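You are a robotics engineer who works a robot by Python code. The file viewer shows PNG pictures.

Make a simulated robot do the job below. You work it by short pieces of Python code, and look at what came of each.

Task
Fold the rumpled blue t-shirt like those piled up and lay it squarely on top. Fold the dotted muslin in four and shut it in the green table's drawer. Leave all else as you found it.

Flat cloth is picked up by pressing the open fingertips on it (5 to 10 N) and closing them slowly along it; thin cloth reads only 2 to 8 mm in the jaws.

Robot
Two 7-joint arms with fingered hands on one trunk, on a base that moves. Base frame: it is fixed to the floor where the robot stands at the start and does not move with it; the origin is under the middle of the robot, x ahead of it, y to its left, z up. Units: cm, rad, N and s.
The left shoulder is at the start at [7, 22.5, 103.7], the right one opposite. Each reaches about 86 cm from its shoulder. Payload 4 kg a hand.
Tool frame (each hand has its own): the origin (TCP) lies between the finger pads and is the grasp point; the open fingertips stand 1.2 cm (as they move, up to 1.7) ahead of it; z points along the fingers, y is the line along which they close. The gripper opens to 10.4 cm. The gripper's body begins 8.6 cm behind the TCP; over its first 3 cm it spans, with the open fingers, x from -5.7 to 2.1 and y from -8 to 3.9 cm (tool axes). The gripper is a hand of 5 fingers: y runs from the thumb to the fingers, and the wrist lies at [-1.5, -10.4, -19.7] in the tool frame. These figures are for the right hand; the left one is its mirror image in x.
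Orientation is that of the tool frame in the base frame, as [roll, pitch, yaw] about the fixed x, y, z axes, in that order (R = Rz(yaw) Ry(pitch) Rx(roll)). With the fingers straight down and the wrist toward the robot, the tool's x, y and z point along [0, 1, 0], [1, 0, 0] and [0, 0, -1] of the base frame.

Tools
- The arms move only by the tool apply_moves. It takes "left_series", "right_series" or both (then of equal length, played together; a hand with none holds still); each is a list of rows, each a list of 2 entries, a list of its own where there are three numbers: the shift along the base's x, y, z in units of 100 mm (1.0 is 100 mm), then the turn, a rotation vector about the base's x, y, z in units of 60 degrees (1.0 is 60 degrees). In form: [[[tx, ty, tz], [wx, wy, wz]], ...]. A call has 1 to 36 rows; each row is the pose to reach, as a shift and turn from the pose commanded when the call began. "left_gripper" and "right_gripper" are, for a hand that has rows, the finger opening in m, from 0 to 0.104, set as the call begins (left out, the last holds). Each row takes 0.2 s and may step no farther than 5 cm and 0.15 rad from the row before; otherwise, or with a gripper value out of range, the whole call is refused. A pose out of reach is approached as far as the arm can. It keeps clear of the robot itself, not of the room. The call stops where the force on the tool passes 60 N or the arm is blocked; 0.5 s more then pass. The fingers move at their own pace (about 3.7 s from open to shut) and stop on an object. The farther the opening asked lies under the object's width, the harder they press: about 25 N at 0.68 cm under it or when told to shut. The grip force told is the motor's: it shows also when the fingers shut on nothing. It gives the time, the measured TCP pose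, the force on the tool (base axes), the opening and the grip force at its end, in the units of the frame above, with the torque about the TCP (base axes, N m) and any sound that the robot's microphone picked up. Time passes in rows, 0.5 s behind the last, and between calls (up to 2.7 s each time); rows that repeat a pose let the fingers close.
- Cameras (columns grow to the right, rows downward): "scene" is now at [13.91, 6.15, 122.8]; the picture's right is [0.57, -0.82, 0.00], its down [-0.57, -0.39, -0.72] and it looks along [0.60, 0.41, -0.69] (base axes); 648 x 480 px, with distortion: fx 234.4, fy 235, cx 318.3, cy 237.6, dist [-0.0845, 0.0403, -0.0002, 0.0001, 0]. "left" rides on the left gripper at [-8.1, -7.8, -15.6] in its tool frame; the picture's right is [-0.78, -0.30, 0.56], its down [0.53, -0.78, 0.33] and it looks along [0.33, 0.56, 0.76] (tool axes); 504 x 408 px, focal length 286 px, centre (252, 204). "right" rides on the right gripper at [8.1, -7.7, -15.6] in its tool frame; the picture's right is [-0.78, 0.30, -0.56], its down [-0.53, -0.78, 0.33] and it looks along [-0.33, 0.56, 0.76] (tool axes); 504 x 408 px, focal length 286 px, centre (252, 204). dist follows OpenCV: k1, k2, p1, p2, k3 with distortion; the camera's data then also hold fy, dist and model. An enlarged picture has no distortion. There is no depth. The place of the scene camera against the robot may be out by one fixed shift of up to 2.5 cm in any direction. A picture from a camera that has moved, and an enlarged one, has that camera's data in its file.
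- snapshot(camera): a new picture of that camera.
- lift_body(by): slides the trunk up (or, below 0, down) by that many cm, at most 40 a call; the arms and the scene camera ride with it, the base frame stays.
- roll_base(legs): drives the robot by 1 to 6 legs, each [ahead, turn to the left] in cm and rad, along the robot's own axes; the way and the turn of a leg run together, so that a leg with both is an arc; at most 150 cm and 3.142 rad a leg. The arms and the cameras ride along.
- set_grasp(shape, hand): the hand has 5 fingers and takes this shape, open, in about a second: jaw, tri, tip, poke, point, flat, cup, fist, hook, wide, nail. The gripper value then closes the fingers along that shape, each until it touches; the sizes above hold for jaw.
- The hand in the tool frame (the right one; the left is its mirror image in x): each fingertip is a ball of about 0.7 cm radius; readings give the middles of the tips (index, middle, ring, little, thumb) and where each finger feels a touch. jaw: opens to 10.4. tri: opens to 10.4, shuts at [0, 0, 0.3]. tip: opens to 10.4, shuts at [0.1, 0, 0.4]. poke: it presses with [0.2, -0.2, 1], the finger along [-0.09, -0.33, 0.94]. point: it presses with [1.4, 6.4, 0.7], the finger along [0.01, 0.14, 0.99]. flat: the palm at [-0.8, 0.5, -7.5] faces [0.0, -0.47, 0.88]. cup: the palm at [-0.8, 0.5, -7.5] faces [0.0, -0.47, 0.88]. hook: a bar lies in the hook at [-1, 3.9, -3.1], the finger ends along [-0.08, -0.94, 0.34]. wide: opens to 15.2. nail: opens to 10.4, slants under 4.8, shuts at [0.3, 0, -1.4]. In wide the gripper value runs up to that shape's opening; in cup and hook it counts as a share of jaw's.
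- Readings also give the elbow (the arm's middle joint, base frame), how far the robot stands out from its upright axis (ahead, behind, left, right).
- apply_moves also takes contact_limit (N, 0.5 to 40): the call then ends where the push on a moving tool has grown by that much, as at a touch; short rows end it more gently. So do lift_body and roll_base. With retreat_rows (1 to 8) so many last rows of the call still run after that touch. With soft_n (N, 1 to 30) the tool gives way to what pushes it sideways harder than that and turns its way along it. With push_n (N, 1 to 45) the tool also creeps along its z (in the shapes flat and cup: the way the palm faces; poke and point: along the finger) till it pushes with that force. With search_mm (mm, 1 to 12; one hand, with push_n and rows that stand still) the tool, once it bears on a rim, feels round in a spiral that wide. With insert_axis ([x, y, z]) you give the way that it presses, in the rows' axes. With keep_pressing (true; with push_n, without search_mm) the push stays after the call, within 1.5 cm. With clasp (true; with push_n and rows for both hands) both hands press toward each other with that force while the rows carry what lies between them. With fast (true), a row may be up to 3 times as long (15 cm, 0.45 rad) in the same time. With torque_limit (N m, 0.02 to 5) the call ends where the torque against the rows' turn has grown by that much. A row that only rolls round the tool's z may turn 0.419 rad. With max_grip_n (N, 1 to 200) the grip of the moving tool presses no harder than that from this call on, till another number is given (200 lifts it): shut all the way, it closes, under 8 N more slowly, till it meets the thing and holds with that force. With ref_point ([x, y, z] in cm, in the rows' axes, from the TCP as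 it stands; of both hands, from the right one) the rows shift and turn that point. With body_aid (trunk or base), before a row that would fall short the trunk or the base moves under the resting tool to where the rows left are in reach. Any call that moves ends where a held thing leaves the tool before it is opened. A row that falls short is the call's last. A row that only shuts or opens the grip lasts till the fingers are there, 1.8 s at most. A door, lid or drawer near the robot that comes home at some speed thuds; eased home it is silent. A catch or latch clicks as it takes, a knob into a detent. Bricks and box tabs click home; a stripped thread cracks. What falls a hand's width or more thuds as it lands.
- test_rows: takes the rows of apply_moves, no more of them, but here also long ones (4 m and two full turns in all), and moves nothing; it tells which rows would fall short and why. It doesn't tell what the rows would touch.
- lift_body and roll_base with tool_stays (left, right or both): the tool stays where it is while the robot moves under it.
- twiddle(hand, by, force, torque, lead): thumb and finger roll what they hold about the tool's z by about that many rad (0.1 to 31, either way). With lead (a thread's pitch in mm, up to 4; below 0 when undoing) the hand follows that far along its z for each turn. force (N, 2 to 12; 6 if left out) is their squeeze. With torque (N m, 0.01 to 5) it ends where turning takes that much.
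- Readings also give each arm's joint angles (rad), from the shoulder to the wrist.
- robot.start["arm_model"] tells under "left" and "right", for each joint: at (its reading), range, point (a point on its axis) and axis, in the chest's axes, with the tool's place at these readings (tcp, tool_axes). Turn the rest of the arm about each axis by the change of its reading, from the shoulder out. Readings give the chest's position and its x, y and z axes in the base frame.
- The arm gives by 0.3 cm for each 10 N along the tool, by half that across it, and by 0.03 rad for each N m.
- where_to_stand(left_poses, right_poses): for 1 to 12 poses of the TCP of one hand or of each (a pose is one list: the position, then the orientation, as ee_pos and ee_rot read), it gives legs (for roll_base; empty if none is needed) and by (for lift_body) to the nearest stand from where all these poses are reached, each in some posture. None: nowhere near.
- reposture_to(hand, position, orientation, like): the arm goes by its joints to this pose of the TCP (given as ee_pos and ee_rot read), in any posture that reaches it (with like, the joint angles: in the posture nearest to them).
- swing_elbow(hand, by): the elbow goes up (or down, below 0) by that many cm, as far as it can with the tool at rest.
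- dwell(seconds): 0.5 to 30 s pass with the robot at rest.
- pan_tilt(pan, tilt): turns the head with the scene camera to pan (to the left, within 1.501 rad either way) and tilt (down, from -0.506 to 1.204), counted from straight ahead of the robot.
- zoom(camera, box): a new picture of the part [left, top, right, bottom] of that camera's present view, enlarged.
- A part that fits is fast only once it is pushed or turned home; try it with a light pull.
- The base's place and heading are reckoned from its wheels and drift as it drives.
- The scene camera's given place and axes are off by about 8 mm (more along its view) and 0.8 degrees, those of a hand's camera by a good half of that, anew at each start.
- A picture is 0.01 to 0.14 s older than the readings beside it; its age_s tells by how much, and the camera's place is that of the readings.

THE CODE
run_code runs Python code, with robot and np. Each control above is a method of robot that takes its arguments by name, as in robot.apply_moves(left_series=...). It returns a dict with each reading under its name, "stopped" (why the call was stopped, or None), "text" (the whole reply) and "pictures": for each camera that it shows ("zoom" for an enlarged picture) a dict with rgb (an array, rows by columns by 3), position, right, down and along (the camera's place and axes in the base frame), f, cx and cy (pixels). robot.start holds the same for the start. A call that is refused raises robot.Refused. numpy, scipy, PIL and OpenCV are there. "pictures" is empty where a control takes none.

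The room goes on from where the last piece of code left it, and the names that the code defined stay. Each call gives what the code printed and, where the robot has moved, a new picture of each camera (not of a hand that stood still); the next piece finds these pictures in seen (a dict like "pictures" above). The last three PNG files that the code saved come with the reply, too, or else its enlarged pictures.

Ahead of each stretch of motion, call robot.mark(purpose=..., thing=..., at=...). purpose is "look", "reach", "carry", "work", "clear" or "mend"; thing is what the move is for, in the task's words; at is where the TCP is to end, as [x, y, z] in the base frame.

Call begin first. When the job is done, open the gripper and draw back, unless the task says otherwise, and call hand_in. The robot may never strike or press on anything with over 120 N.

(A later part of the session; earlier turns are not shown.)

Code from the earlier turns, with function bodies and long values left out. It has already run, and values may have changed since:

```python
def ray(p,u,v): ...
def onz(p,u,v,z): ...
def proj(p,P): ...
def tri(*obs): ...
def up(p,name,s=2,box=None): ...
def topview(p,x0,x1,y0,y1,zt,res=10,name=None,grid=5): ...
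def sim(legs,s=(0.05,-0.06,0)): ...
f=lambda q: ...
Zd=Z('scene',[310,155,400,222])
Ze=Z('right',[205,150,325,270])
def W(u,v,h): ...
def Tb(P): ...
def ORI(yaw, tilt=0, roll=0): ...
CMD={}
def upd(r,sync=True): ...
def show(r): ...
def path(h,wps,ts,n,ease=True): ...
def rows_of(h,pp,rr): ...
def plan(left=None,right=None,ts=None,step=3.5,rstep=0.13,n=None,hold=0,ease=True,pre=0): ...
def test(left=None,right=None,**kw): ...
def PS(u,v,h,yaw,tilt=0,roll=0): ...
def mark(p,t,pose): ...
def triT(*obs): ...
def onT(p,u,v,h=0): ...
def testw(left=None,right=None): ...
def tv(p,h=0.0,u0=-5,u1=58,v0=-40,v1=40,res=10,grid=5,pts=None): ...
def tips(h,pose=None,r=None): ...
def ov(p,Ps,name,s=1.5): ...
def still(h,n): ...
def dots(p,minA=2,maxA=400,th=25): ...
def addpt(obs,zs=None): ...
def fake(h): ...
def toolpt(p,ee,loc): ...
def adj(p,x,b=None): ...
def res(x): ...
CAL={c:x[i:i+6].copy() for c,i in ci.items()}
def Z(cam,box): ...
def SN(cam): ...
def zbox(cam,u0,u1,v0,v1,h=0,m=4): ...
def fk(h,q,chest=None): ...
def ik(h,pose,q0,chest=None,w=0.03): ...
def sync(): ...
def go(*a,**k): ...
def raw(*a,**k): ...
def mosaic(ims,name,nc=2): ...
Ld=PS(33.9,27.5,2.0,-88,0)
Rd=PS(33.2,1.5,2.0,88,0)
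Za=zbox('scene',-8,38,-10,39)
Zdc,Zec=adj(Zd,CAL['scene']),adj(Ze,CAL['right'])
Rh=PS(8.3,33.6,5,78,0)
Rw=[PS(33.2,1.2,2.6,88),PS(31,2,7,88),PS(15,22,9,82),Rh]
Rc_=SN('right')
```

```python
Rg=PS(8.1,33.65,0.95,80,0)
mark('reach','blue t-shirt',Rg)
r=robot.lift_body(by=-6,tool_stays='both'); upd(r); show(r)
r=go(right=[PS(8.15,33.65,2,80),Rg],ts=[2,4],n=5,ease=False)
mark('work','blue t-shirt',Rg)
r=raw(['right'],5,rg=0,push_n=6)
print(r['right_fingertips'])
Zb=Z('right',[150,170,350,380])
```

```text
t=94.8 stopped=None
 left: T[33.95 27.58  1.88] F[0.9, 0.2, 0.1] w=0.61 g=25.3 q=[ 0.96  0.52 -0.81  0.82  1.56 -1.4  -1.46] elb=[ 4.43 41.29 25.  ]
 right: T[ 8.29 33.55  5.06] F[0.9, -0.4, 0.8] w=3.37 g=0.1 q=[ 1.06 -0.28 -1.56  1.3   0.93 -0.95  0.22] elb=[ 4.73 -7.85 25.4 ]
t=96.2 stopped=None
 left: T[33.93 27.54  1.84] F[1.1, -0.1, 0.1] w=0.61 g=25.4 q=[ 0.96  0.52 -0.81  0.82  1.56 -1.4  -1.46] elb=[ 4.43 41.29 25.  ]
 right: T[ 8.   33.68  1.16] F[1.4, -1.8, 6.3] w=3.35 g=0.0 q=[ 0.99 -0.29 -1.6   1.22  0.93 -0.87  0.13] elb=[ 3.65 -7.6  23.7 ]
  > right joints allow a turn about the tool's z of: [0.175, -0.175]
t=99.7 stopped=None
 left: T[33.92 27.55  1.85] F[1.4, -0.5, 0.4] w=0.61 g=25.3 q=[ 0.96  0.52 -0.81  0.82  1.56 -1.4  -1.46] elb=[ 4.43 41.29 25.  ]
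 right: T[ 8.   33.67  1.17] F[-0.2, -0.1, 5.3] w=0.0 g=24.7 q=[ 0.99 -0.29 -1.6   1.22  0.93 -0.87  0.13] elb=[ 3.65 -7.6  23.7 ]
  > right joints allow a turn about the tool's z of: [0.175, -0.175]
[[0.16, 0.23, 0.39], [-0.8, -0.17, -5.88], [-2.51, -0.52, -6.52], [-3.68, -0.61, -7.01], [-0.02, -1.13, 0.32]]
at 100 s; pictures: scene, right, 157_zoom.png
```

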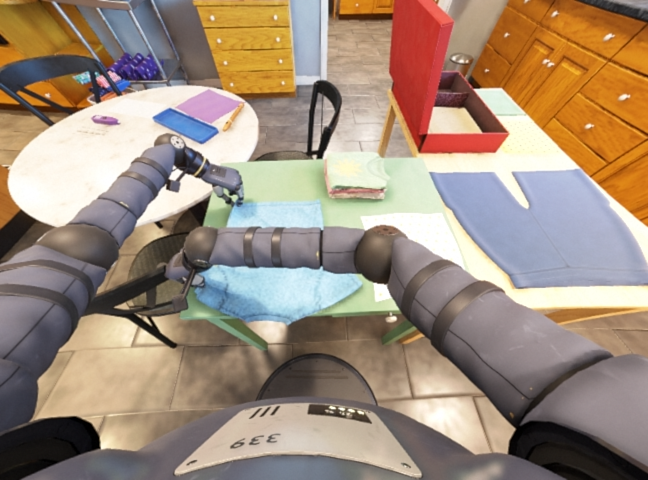

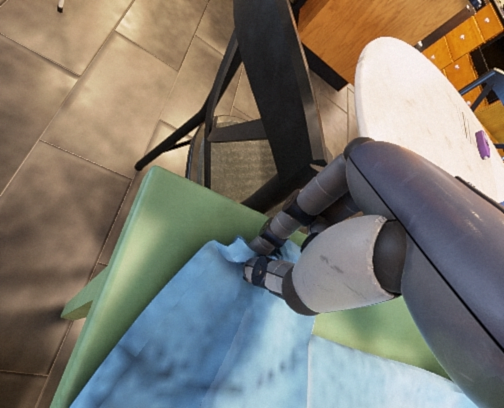

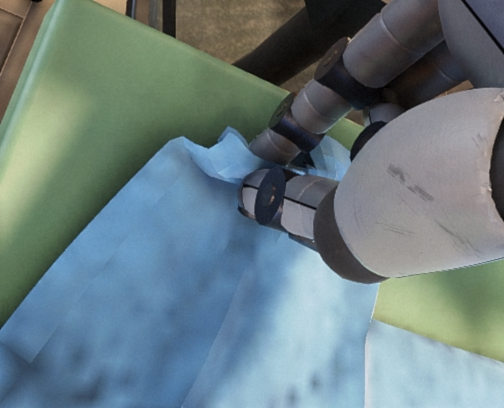

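```python
def arc(p0,p1,hmax,o0,o1,n=6,ro=(0,0),tl=(0,0)):
    out=[]
    for k in range(1,n+1):
        a=np.pi*k/n; s=(1-np.cos(a))/2; t=k/n
        u=p0[0]+(p1[0]-p0[0])*s; v=p0[1]+(p1[1]-p0[1])*s; hb=p0[2]+(p1[2]-p0[2])*t
        h=hb+(hmax-(p0[2]+p1[2])/2)*np.sin(a)
        out.append(PS(u,v,h,o0+(o1-o0)*t,tl[0]+(tl[1]-tl[0])*t,ro[0]+(ro[1]-ro[0])*t))
    return out
Lw=arc((33.9,27.5,1.85),(33.9,17.6,2.3),6.3,-88,-90)
Rw=arc((8.0,33.65,1.1),(8.0,11.0,2.6),11.5,80,98)
mark('work','blue t-shirt',Rw[-1])
r=go(left=Lw,right=Rw,ts=[1,2,3,4,5,6],step=2.4)
Za=zbox('scene',-8,38,-10,39)
tv(Za,1.0,-8,40,-12,40,15).save('a.png')
```

```text
t=104.8 stopped=None
 left: T[33.84 17.64  2.35] F[-0.4, -1.8, -0.6] w=0.61 g=25.4 q=[ 0.96  0.4  -0.84  0.92  1.48 -1.34 -1.29] elb=[ 5.58 37.39 23.8 ]
 right: T[ 8.03 11.05  2.65] F[0.7, 0.1, 1.1] w=0.0 g=24.8 q=[ 1.05  0.38 -1.55  1.81  1.29 -0.91 -0.39] elb=[  4.07 -29.28  25.  ]
  > left joints allow a turn about the tool's z of: [0.524, -3.491]
  > right joints allow a turn about the tool's z of: [1.92, -2.967]
at 105 s; pictures: scene, right, left, a.png
```

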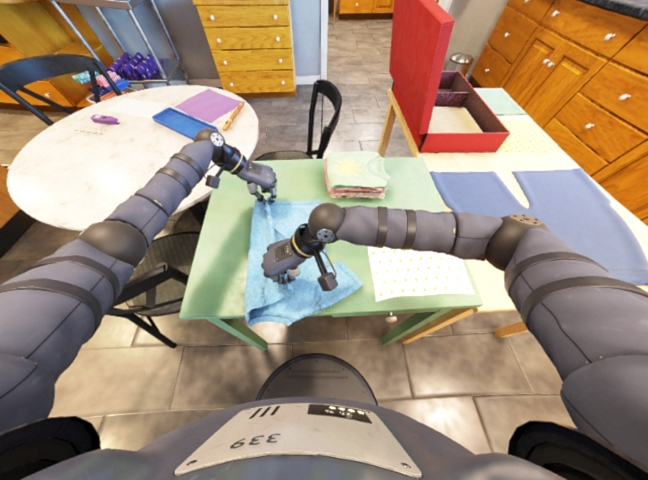

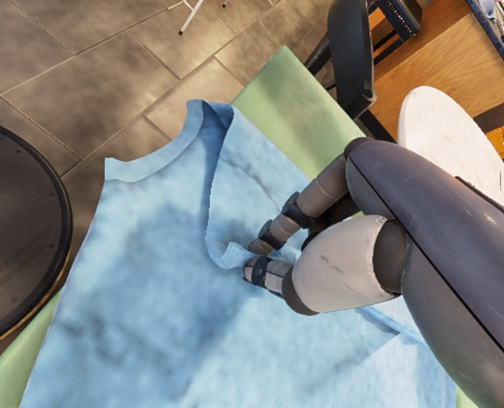

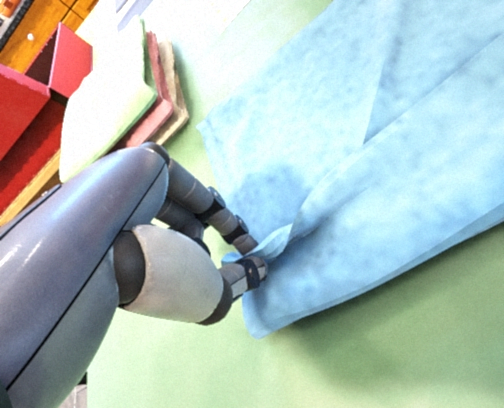

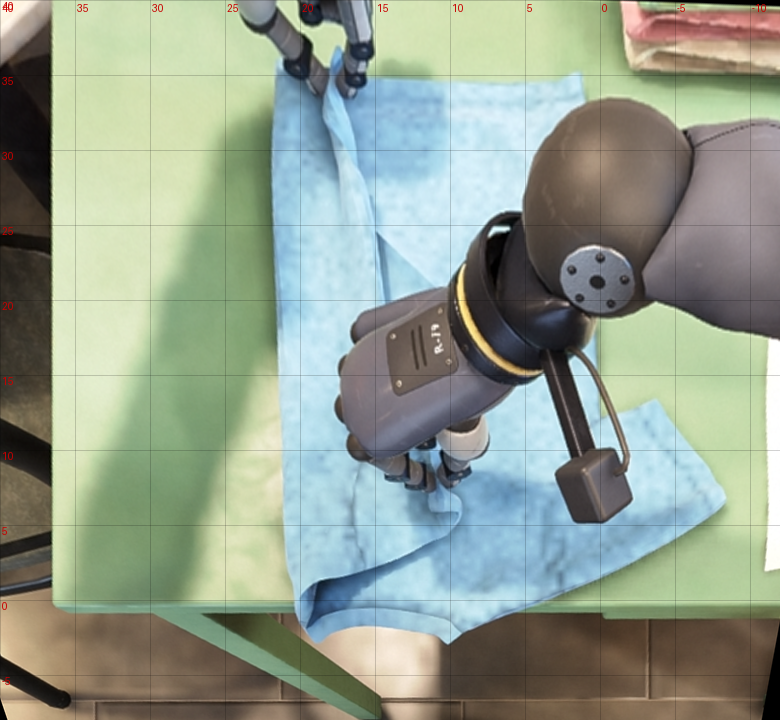

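```python
Le=PS(33.85,19.0,2.3,-90,8); Re=PS(7.7,13.4,2.6,98,-8)
mark('work','blue t-shirt',Re)
r=go(left=[Le],right=[Re],step=0.9)
Za=zbox('scene',-8,38,-10,39)
tv(Za,1.0,-8,40,-12,40,15).save('a.png')
```

```text
t=106.2 stopped=None
 left: T[33.85 18.95  2.33] F[-0.2, -0.6, -0.4] w=0.58 g=25.1 q=[ 0.93  0.41 -0.75  0.84  1.59 -1.37 -1.44] elb=[ 5.06 37.97 23.3 ]
 right: T[ 7.73 13.36  2.61] F[0.7, -0.8, 0.5] w=0.0 g=25.0 q=[ 1.11  0.23 -1.59  1.75  1.23 -1.03 -0.25] elb=[  6.15 -24.63  25.9 ]
  > left joints allow a turn about the tool's z of: [0.349, -3.665]
  > right joints allow a turn about the tool's z of: [1.745, -1.92]
at 106 s; pictures: scene, right, left, a.png
```

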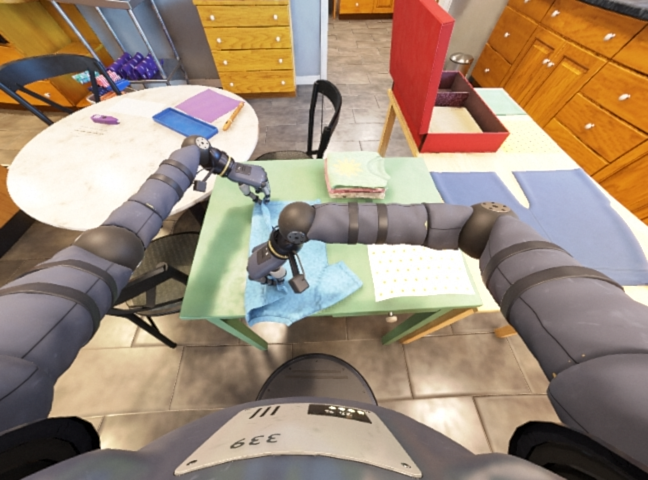

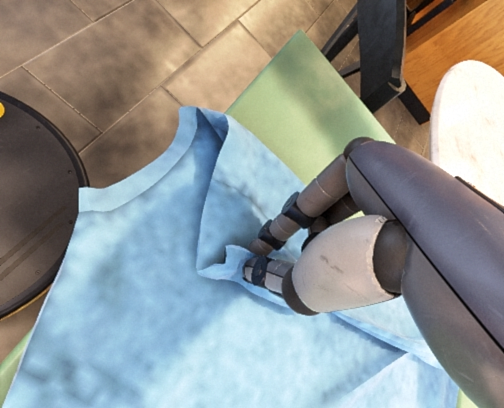

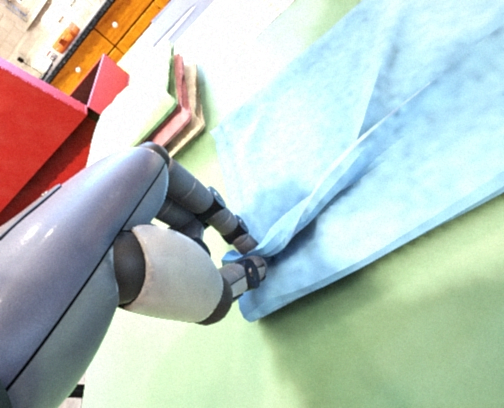

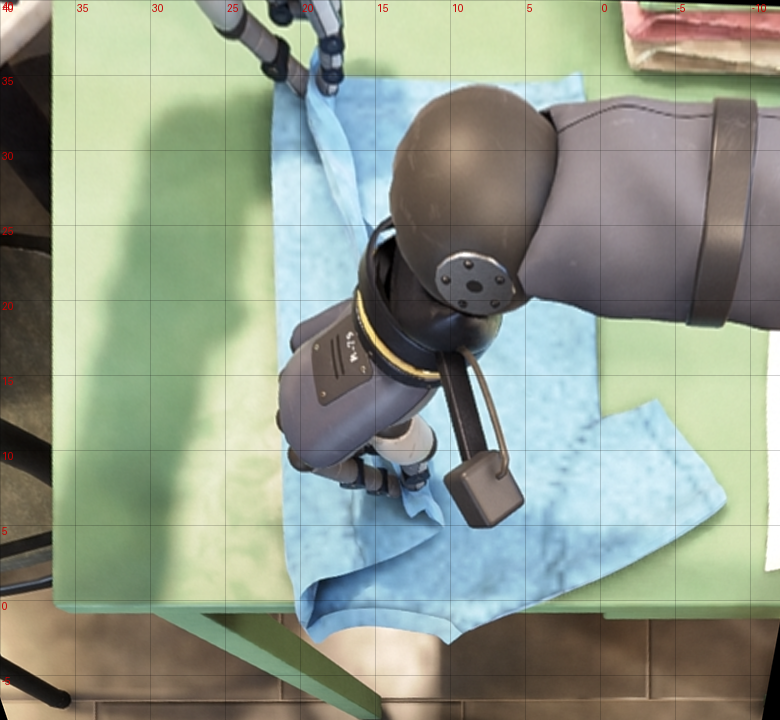

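```python
Lh=PS(7.7,-5.6,5,-70,0); Rh=PS(32.8,1.6,5,88,0)
Lw=[PS(33.85,17.4,2.9,-90,6),PS(33,17,7.5,-90,3),PS(20,17,10,-84),PS(9.5,8,9,-76),Lh]
Rw=[PS(7.8,11.0,3.2,98,-6),PS(8.5,9,8,96,-3),PS(20,-3,10,92),PS(30,-0.5,8,89),Rh]
mark('reach','blue t-shirt',Rh)
r=go(left=Lw,right=Rw,lg=3.3,rg=3.3,ts=[4,7,13,18,24],n=24,ease=False)
Za=zbox('scene',-8,38,-10,39)
Lc_,Rc_=SN('left'),SN('right')
mosaic([tv(Lc_,0.8,0,15,-11,4,30,grid=1),tv(Rc_,0.8,23,38,-6,9,30,grid=1)],'b.png')
tv(Za,1.0,-8,40,-12,40,15).save('a.png')
```

```text
t=111.4 stopped=None
 left: T[ 7.69 -5.65  4.99] F[0.6, -1.5, -0.5] w=3.42 g=0.1 q=[ 0.61  0.26 -1.12  1.99  0.63 -1.32  0.14] elb=[-1.51 33.05 14.6 ]
 right: T[32.8   1.59  4.94] F[0.0, -0.5, 0.8] w=3.49 g=0.0 q=[ 1.19  0.22 -1.31  0.88  1.76 -1.12 -1.11] elb=[  7.38 -24.5   28.8 ]
  > left joints allow a turn about the tool's z of: [2.269, -1.222]
  > right joints allow a turn about the tool's z of: [2.967, -0.349]
at 111 s; pictures: scene, right, left, b.png, a.png
```

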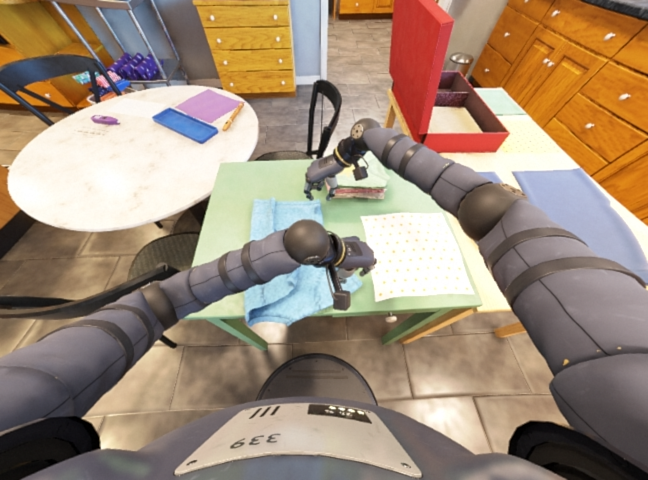

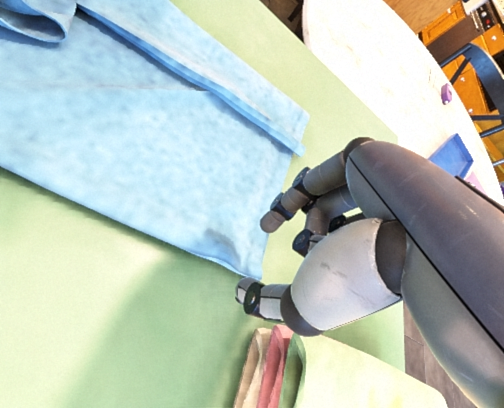

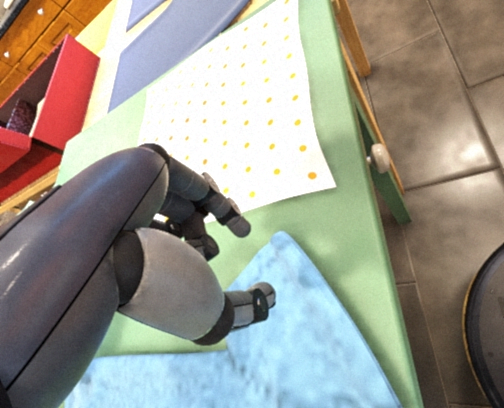

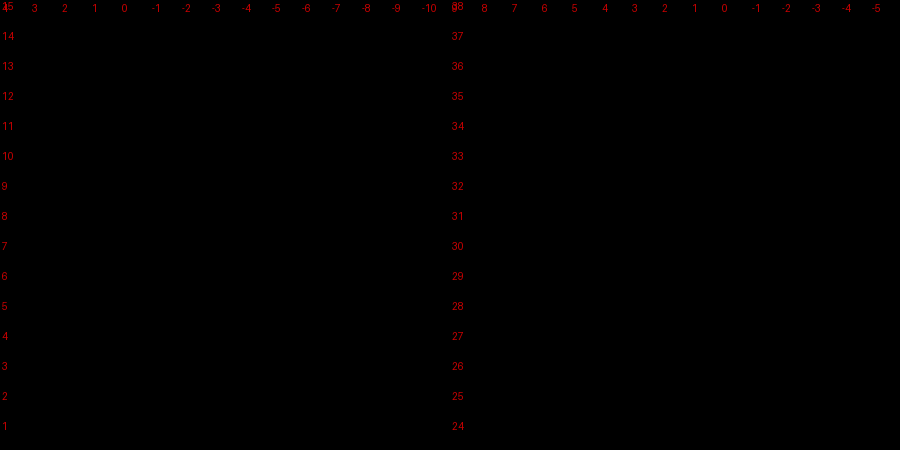

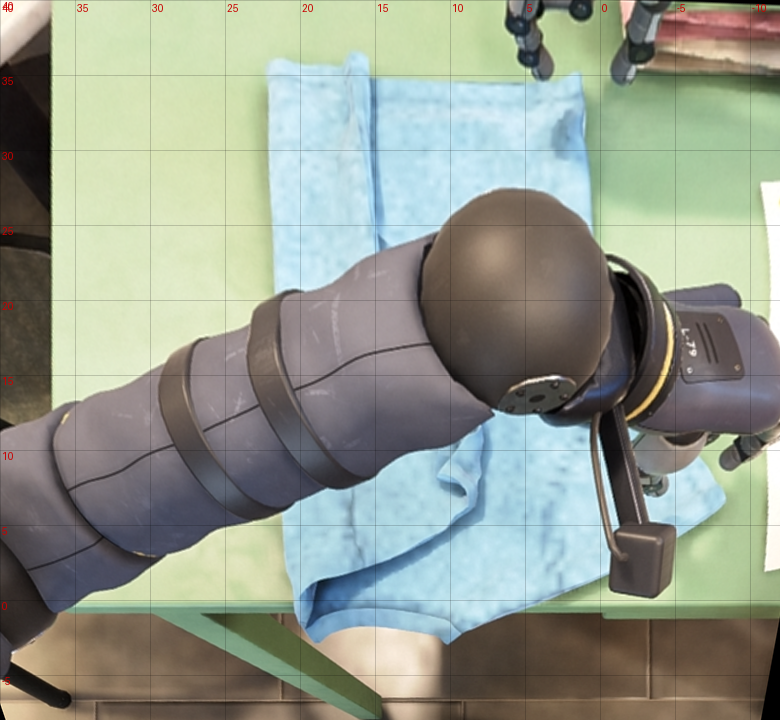

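```python
def PC(r,c): return adj(r['pictures'][c],CAL[c])
Lc_,Rc_=SN('left'),SN('right')
mosaic([tv(Lc_,0.8,0,15,-11,4,30,grid=1),tv(Rc_,0.8,23,38,-6,9,30,grid=1)],'b.png')
print([Tb(x) for x in tips('left')[[0,4]]],[Tb(x) for x in tips('right')[[0,4]]])
```

```text
[array([ 8.5 , -7.83,  4.57]), array([ 6.82, -3.28,  4.76])] [array([32.87,  4.09,  4.52]), array([32.68, -0.88,  4.61])]
at 111 s; pictures: b.png
```

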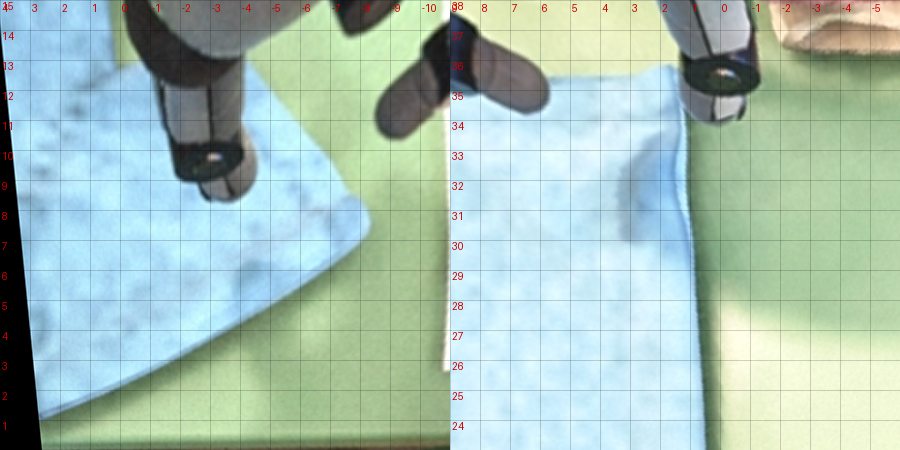

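```python
Lg=PS(7.95,-5.65,0.95,-70,0); Rg=PS(33.2,2.6,0.95,88,0)
mark('reach','blue t-shirt',Rg)
r=go(left=[PS(7.9,-5.65,2.2,-70),Lg],right=[PS(33.15,2.5,2.2,88),Rg],ts=[2,4],n=5,ease=False)
mark('work','blue t-shirt',Rg)
r=raw(['left','right'],5,lg=0,rg=0,push_n=6)
print(r['left_fingertips'],r['right_fingertips'])
Zb=Z('right',[170,170,340,340]); Zc=Z('left',[180,170,350,340])
```

```text
t=113.0 stopped=None
 left: T[ 7.91 -5.58  1.07] F[0.1, -0.5, 4.0] w=3.42 g=0.0 q=[ 0.56  0.28 -1.15  1.92  0.58 -1.21  0.1 ] elb=[-3.01 33.77 13.6 ]
 right: T[33.19  2.69  1.12] F[0.7, 0.0, 4.7] w=3.49 g=0.1 q=[ 1.14  0.14 -1.3   0.73  1.74 -1.08 -1.21] elb=[  7.27 -21.76  27.3 ]
  > left joints allow a turn about the tool's z of: [2.094, -1.396]
  > right joints allow a turn about the tool's z of: [2.793, -0.175]
t=116.8 stopped=None
 left: T[ 7.88 -5.62  1.07] F[-0.4, -0.3, 6.2] w=0.0 g=25.1 q=[ 0.56  0.28 -1.15  1.92  0.58 -1.2   0.1 ] elb=[-3.12 33.79 13.6 ]
 right: T[33.15  2.72  1.16] F[0.8, 0.5, 5.9] w=0.0 g=24.9 q=[ 1.14  0.14 -1.3   0.73  1.74 -1.08 -1.21] elb=[  7.27 -21.76  27.3 ]
  > left joints allow a turn about the tool's z of: [2.094, -1.396]
  > right joints allow a turn about the tool's z of: [2.793, -0.175]
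[[-0.16, 0.29, 0.47], [0.92, -0.24, -5.83], [2.5, -0.59, -6.53], [3.66, -0.53, -7.0], [0.13, -1.15, 0.38]] [[0.12, 0.59, 0.46], [-0.89, -0.26, -5.89], [-2.64, -0.39, -6.56], [-3.62, -0.6, -7.16], [0.06, -0.89, 0.46]]
at 117 s; pictures: scene, right, left, 177_zoom.png, 178_zoom.png
```

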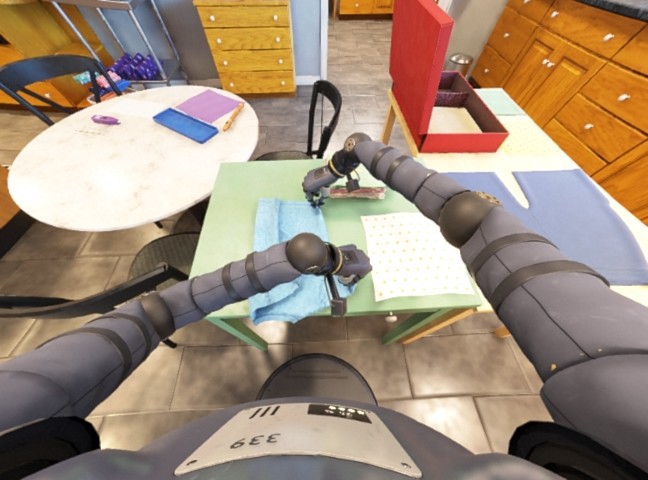

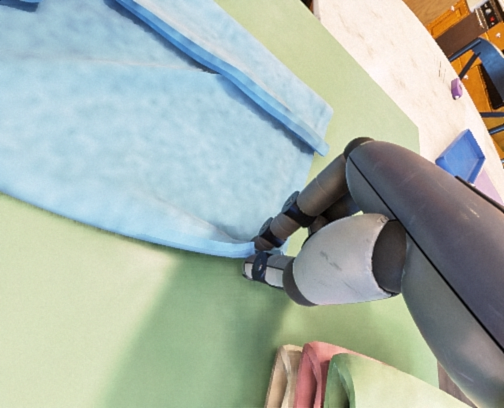

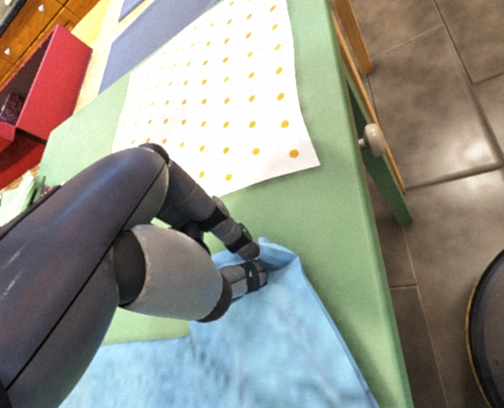

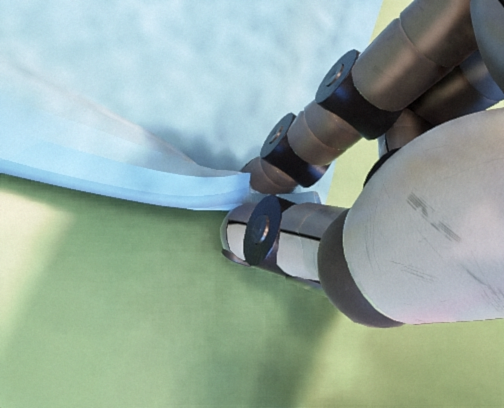

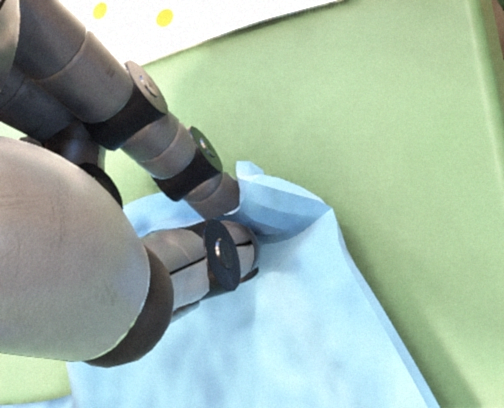

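```python
Za=zbox('scene',-8,38,-10,39)
tv(Za,1.0,-8,40,-12,40,15).save('a.png')
```

```text
at 118 s; pictures: a.png
```

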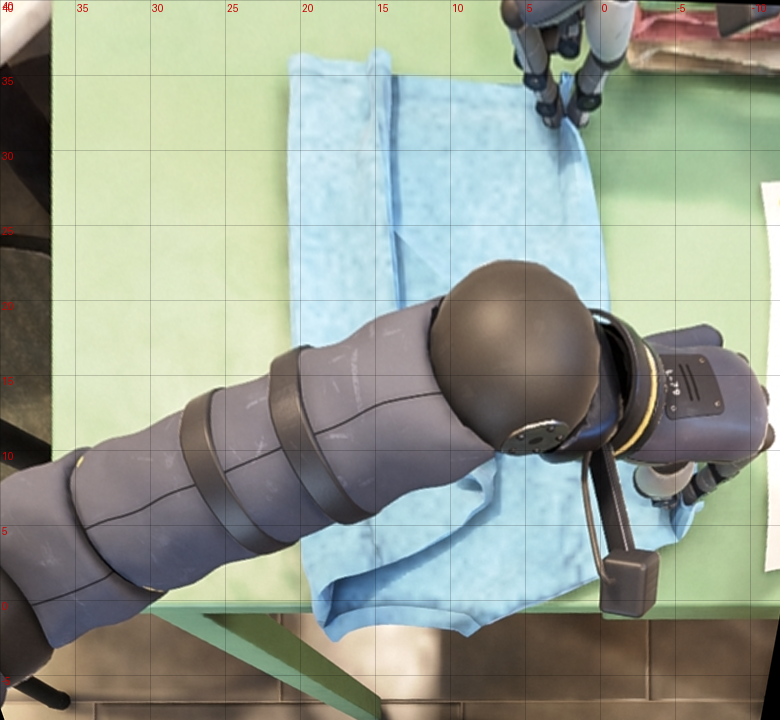

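```python
Rw=arc((33.15,2.7,1.1),(33.3,8.6,2.3),5.0,88,90)
Lw=arc((7.9,-5.6,1.05),(7.9,13.0,3.4),11.0,-70,-105)
mark('work','blue t-shirt',Lw[-1])
r=go(left=Lw,right=Rw,ts=[1,2,3,4,5,6],step=2.2)
Za=zbox('scene',-8,38,-10,39)
tv(Za,1.0,-8,40,-12,40,15).save('a.png')
```

```text
t=121.9 stopped=None
 left: T[ 7.95 13.04  3.22] F[0.4, -0.7, -0.4] w=0.0 g=25.1 q=[ 0.59  0.77 -0.96  2.01  1.39 -1.25 -0.86] elb=[-5.38 48.26 20.6 ]
 right: T[33.38  8.47  2.25] F[-0.3, -0.6, 1.4] w=0.0 g=24.9 q=[ 1.2  -0.04 -1.35  0.55  1.79 -1.1  -1.24] elb=[  8.11 -15.92  28.9 ]
  > left joints allow a turn about the tool's z of: [2.967, -2.618]
  > right joints allow a turn about the tool's z of: [2.443, 0.0]
at 122 s; pictures: scene, right, left, a.png
```

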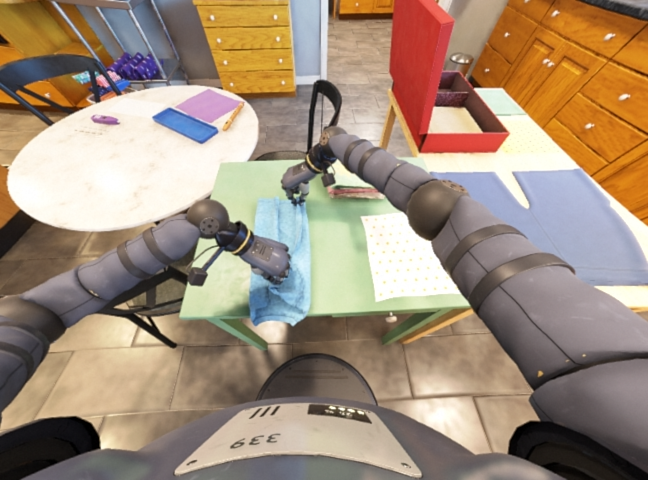

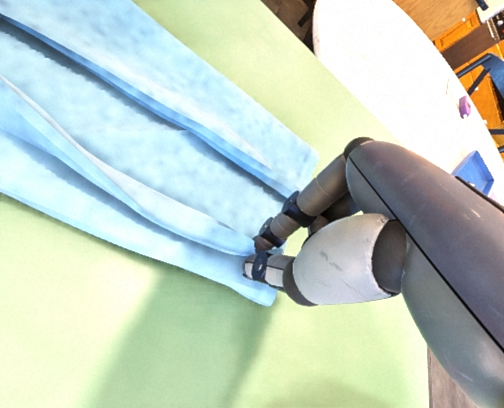

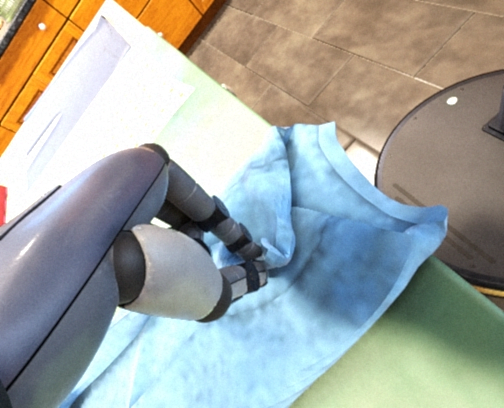

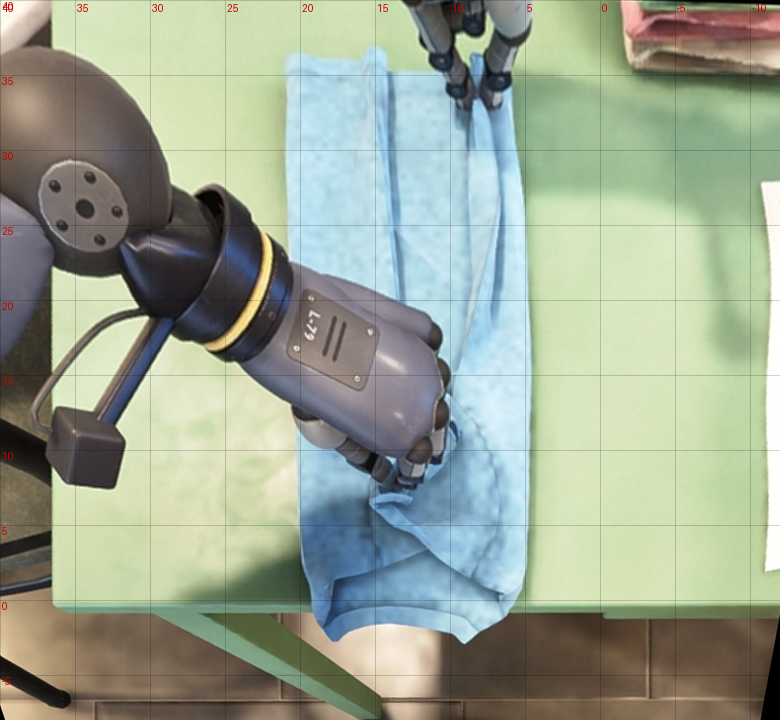

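```python
Lh=PS(33.6,19.0,6,0,0,-25); Rh=PS(33.6,7.4,6,0,0,25)
Lw=[PS(7.9,15.6,3.6,-105),PS(8.3,18,8,-98),PS(20,24,11,-50,0,-12),PS(31,21,8.5,-10,0,-22),Lh]
Rw=[PS(33.3,11.0,2.5,90),PS(33,11.5,6.5,86),PS(32.5,7,9,45,0,12),PS(33.3,7,7.5,10,0,22),Rh]
mark('reach','blue t-shirt',Lh)
r=go(left=Lw,right=Rw,lg=3.6,rg=3.6,ts=[5,8,15,21,23],n=23,ease=False)
Za=zbox('scene',-8,38,-3,29)
Lc_,Rc_=PC(r,'left'),PC(r,'right')
mosaic([tv(Lc_,1.2,24,40,9,25,28,grid=1),tv(Rc_,1.2,24,40,1,17,28,grid=1)],'b.png')
tv(Za,1.2,-8,40,-12,40,15).save('a.png')
```

```text
t=127.1 stopped=None
 left: T[33.62 18.94  6.06] F[0.5, -1.5, 1.0] w=3.71 g=0.1 q=[ 0.64  0.65 -0.71  1.6   0.79 -0.97  0.79] elb=[-2.79 45.16 19.7 ]
 right: T[33.51  7.49  5.93] F[-0.6, -0.8, 1.7] w=3.69 g=0.1 q=[ 1.18  0.33 -1.52  1.4   0.7  -0.81  1.44] elb=[  6.31 -27.78  28.3 ]
  > left joints allow a turn about the tool's z of: [1.92, -2.443]
  > right joints allow a turn about the tool's z of: [1.745, -0.524]
Traceback (most recent call last):
  File "code62", line 8, in <module>
    Lc_,Rc_=PC(r,'left'),PC(r,'right')
            ~~^^^^^^^^^^
  File "code58", line 2, in PC
    def PC(r,c): return adj(r['pictures'][c],CAL[c])
                            ~~~~~~~~~~~~~^^^
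KeyError: 'left'
at 127 s; pictures: scene, right, left, 190_zoom.png
```

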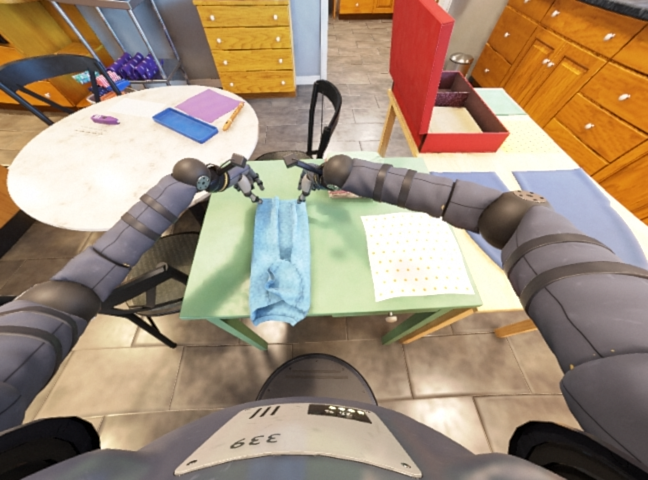

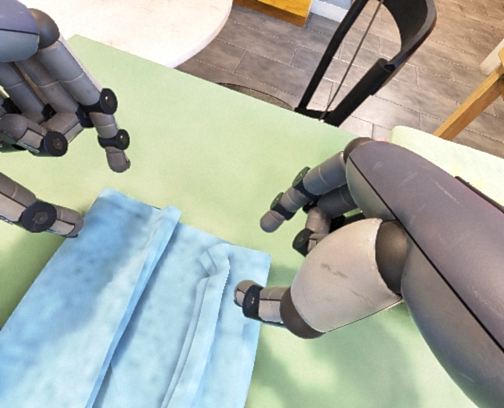

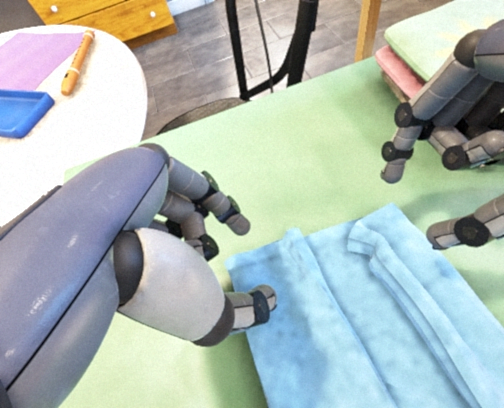

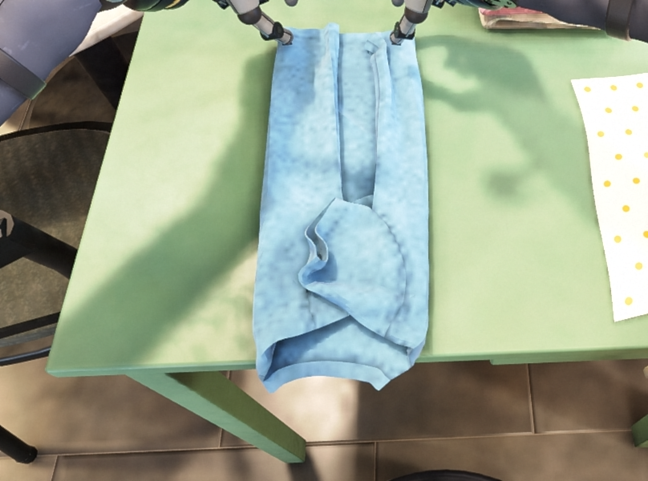

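```python
def PC(c): return adj(robot.snapshot(camera=c)['pictures'][c],CAL[c])
Lc_,Rc_=SN('left'),SN('right')
print('L corner',triT((Lc_,226,259),(Rc_,106,189)),'R corner',triT((Lc_,393,203),(Rc_,270,255)),'flapL',triT((Lc_,292,229),(Rc_,175,206)))
mosaic([tv(Lc_,1.2,24,40,9,25,28,grid=1),tv(Rc_,1.2,24,40,1,17,28,grid=1)],'b.png')
tv(Za,1.2,-8,40,-3,29,18).save('a.png')
```

```text
L corner (array([35.92, 21.12,  1.77]), [0.01, 0.01]) R corner (array([35.86,  6.3 ,  0.83]), [0.0, 0.0]) flapL (array([36.34, 15.22,  2.12]), [0.12, 0.12])
at 127 s; pictures: b.png, a.png
```

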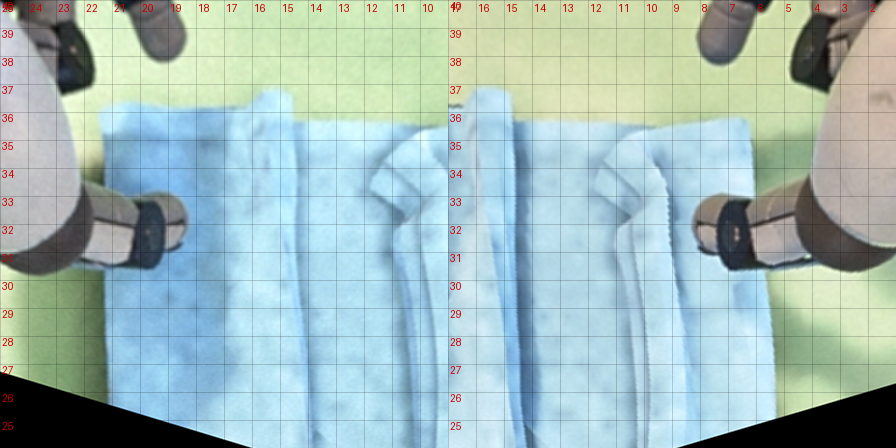

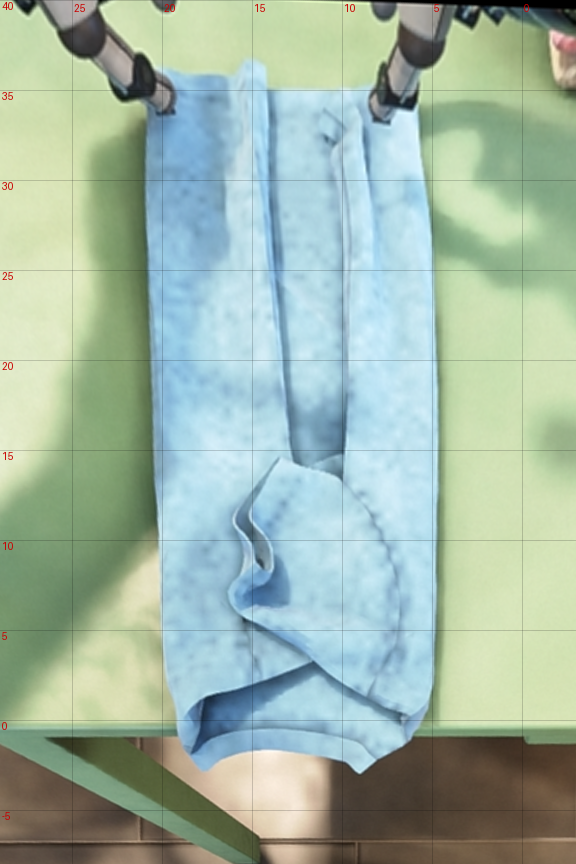

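```python
Lg=PS(34.1,19.2,0.93,0,0,-25); Rg=PS(33.8,7.8,0.93,0,0,25)
mark('reach','blue t-shirt',Rg)
r=go(left=[PS(34.1,19.2,2.4,0,0,-25),Lg],right=[PS(33.8,7.8,2.4,0,0,25),Rg],ts=[3,5.5],n=6,ease=False)
mark('work','blue t-shirt',Rg)
r=raw(['left','right'],5,lg=0,rg=0,push_n=6)
print(r['left_fingertips'],r['right_fingertips'])
Zb=Z('right',[170,170,340,340]); Zc=Z('left',[180,170,350,340]); Za=zbox('scene',-8,38,-3,29)
```

```text
t=128.7 stopped=None
 left: T[34.09 19.24  1.19] F[-1.4, -0.2, 6.4] w=3.71 g=0.2 q=[ 0.6   0.61 -0.73  1.48  0.78 -0.85  0.72] elb=[-3.35 44.13 18.3 ]
 right: T[33.77  7.7   1.26] F[-0.1, -2.2, 5.9] w=3.67 g=0.1 q=[ 1.09  0.28 -1.53  1.29  0.64 -0.72  1.42] elb=[  5.6  -26.37  25.8 ]
  > left joints allow a turn about the tool's z of: [1.571, -2.269]
  > right joints allow a turn about the tool's z of: [1.571, -0.524]
t=132.0 stopped=None
 left: T[34.06 19.18  1.15] F[-0.5, -1.2, 7.0] w=0.0 g=24.7 q=[ 0.6   0.61 -0.73  1.48  0.78 -0.85  0.72] elb=[-3.46 44.04 18.3 ]
 right: T[33.72  7.79  1.28] F[-1.4, -1.1, 6.1] w=0.0 g=25.6 q=[ 1.09  0.28 -1.53  1.29  0.64 -0.72  1.42] elb=[  5.6  -26.37  25.7 ]
  > left joints allow a turn about the tool's z of: [1.571, -2.269]
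  > right joints allow a turn about the tool's z of: [1.571, -0.524]
[[-0.23, 0.55, 0.47], [0.83, -0.37, -5.76], [2.48, -0.46, -6.54], [3.75, -0.6, -7.06], [-0.25, -1.32, 0.32]] [[0.23, 0.36, 0.36], [-0.92, -0.21, -5.9], [-2.53, -0.59, -6.5], [-3.73, -0.63, -7.03], [0.19, -1.14, 0.44]]
at 132 s; pictures: scene, right, left, 195_zoom.png, 196_zoom.png, 198_zoom.png
```

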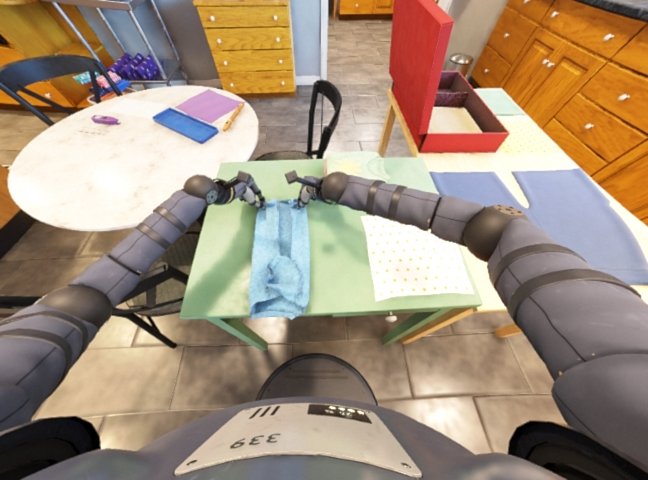

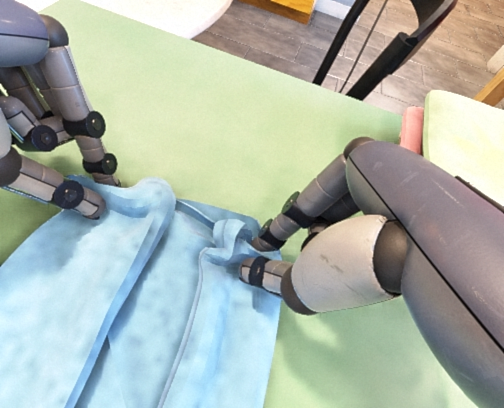

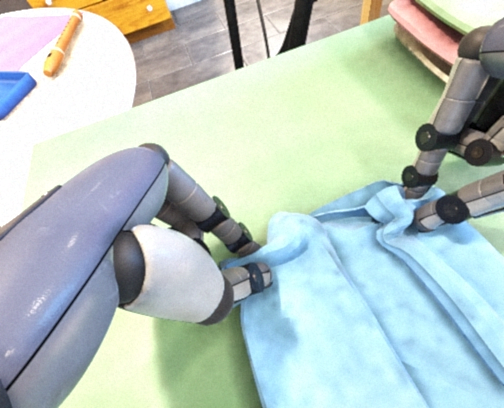

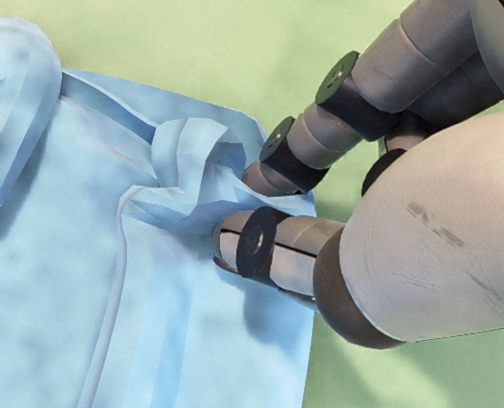

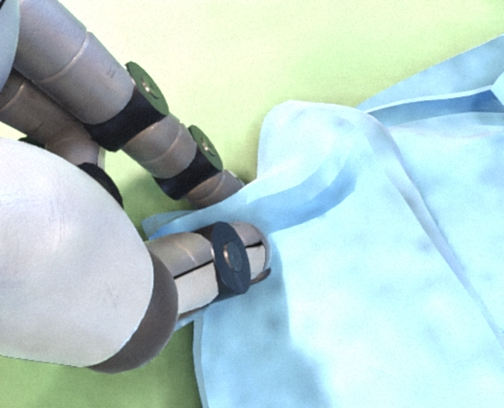

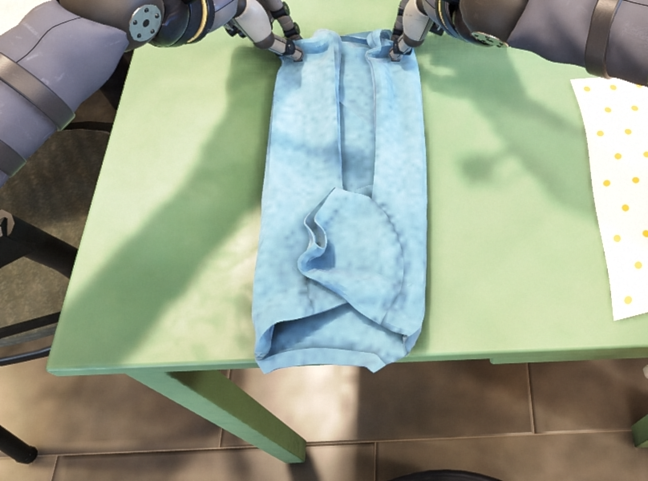

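```python
for yw,ro,tl in((15,25,0),(20,28,-5),(25,30,-8),(30,25,-10)):
    Lw=arc((34.05,19.2,1.1),(2.7,18.3,3.6),14.5,0,-yw,ro=(-25,-ro),tl=(0,tl)); Rw=arc((33.7,7.8,1.2),(2.6,6.9,3.6),14.5,0,yw,ro=(25,ro),tl=(0,tl))
    out,_=plan(Lw,Rw,ts=[1,2,3,4,5,6],step=3.0); print(yw,ro,tl,len(out['left_series']),robot.test_rows(**out)['text'].split('\n')[0])
print(onT(Za,264,374,0.5),onT(Za,377,372,0.5),onT(Za,255,355,1.2),onT(Za,418,345,1.2))
```

```text
15 25 0 22 left hand would fall short: row 16, 17, 18 (row 16: joint 4 at its end (1 is at the shoulder); short by 1.9 cm and 0.017 rad; another posture of the arm reaches the last pose; with body_aid the robot looks for a place from which the rows are in reach)
20 28 -5 22 every row is in reach
25 30 -8 22 every row is in reach
30 25 -10 22 every row is in reach
[-1.3  18.53  0.5 ] [-1.5   9.19  0.5 ] [ 0.09 19.26  1.2 ] [0.39 5.74 1.2 ]
at 132 s; pictures: scene
```

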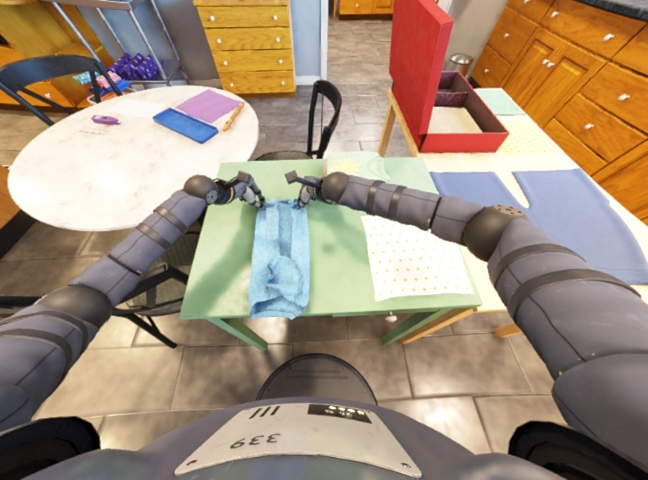

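```python
yw,ro,tl=17,31,-4
Lw=arc((34.05,19.2,1.1),(2.7,18.4,3.6),13.5,0,-yw,ro=(-25,-ro),tl=(0,tl)); Rw=arc((33.7,7.8,1.2),(2.6,6.9,3.6),13.5,0,yw,ro=(25,ro),tl=(0,tl))
mark('work','blue t-shirt',Rw[-1])
r=go(left=Lw,right=Rw,ts=[1,2,3,4,5,6],step=3.0)
Za=zbox('scene',-6,24,0,26)
tv(Za,2.0,-8,26,-3,29,22).save('a.png')
```

```text
t=136.8 stopped=None
 left: T[ 2.8  18.36  3.41] F[0.0, -0.5, 1.3] w=0.0 g=25.7 q=[-0.11  1.18 -0.63  2.38  0.65 -0.65  0.99] elb=[-19.76  57.1   26.8 ]
 right: T[2.72 6.83 3.51] F[-0.2, -0.8, 0.9] w=0.0 g=25.1 q=[ 0.86  0.67 -1.67  2.28  0.25 -0.98  1.7 ] elb=[ -3.21 -37.73  22.7 ]
  > left joints allow a turn about the tool's z of: [0.349, -1.92]
  > right joints allow a turn about the tool's z of: [1.745, -5.76]
at 137 s; pictures: scene, right, left, a.png
```

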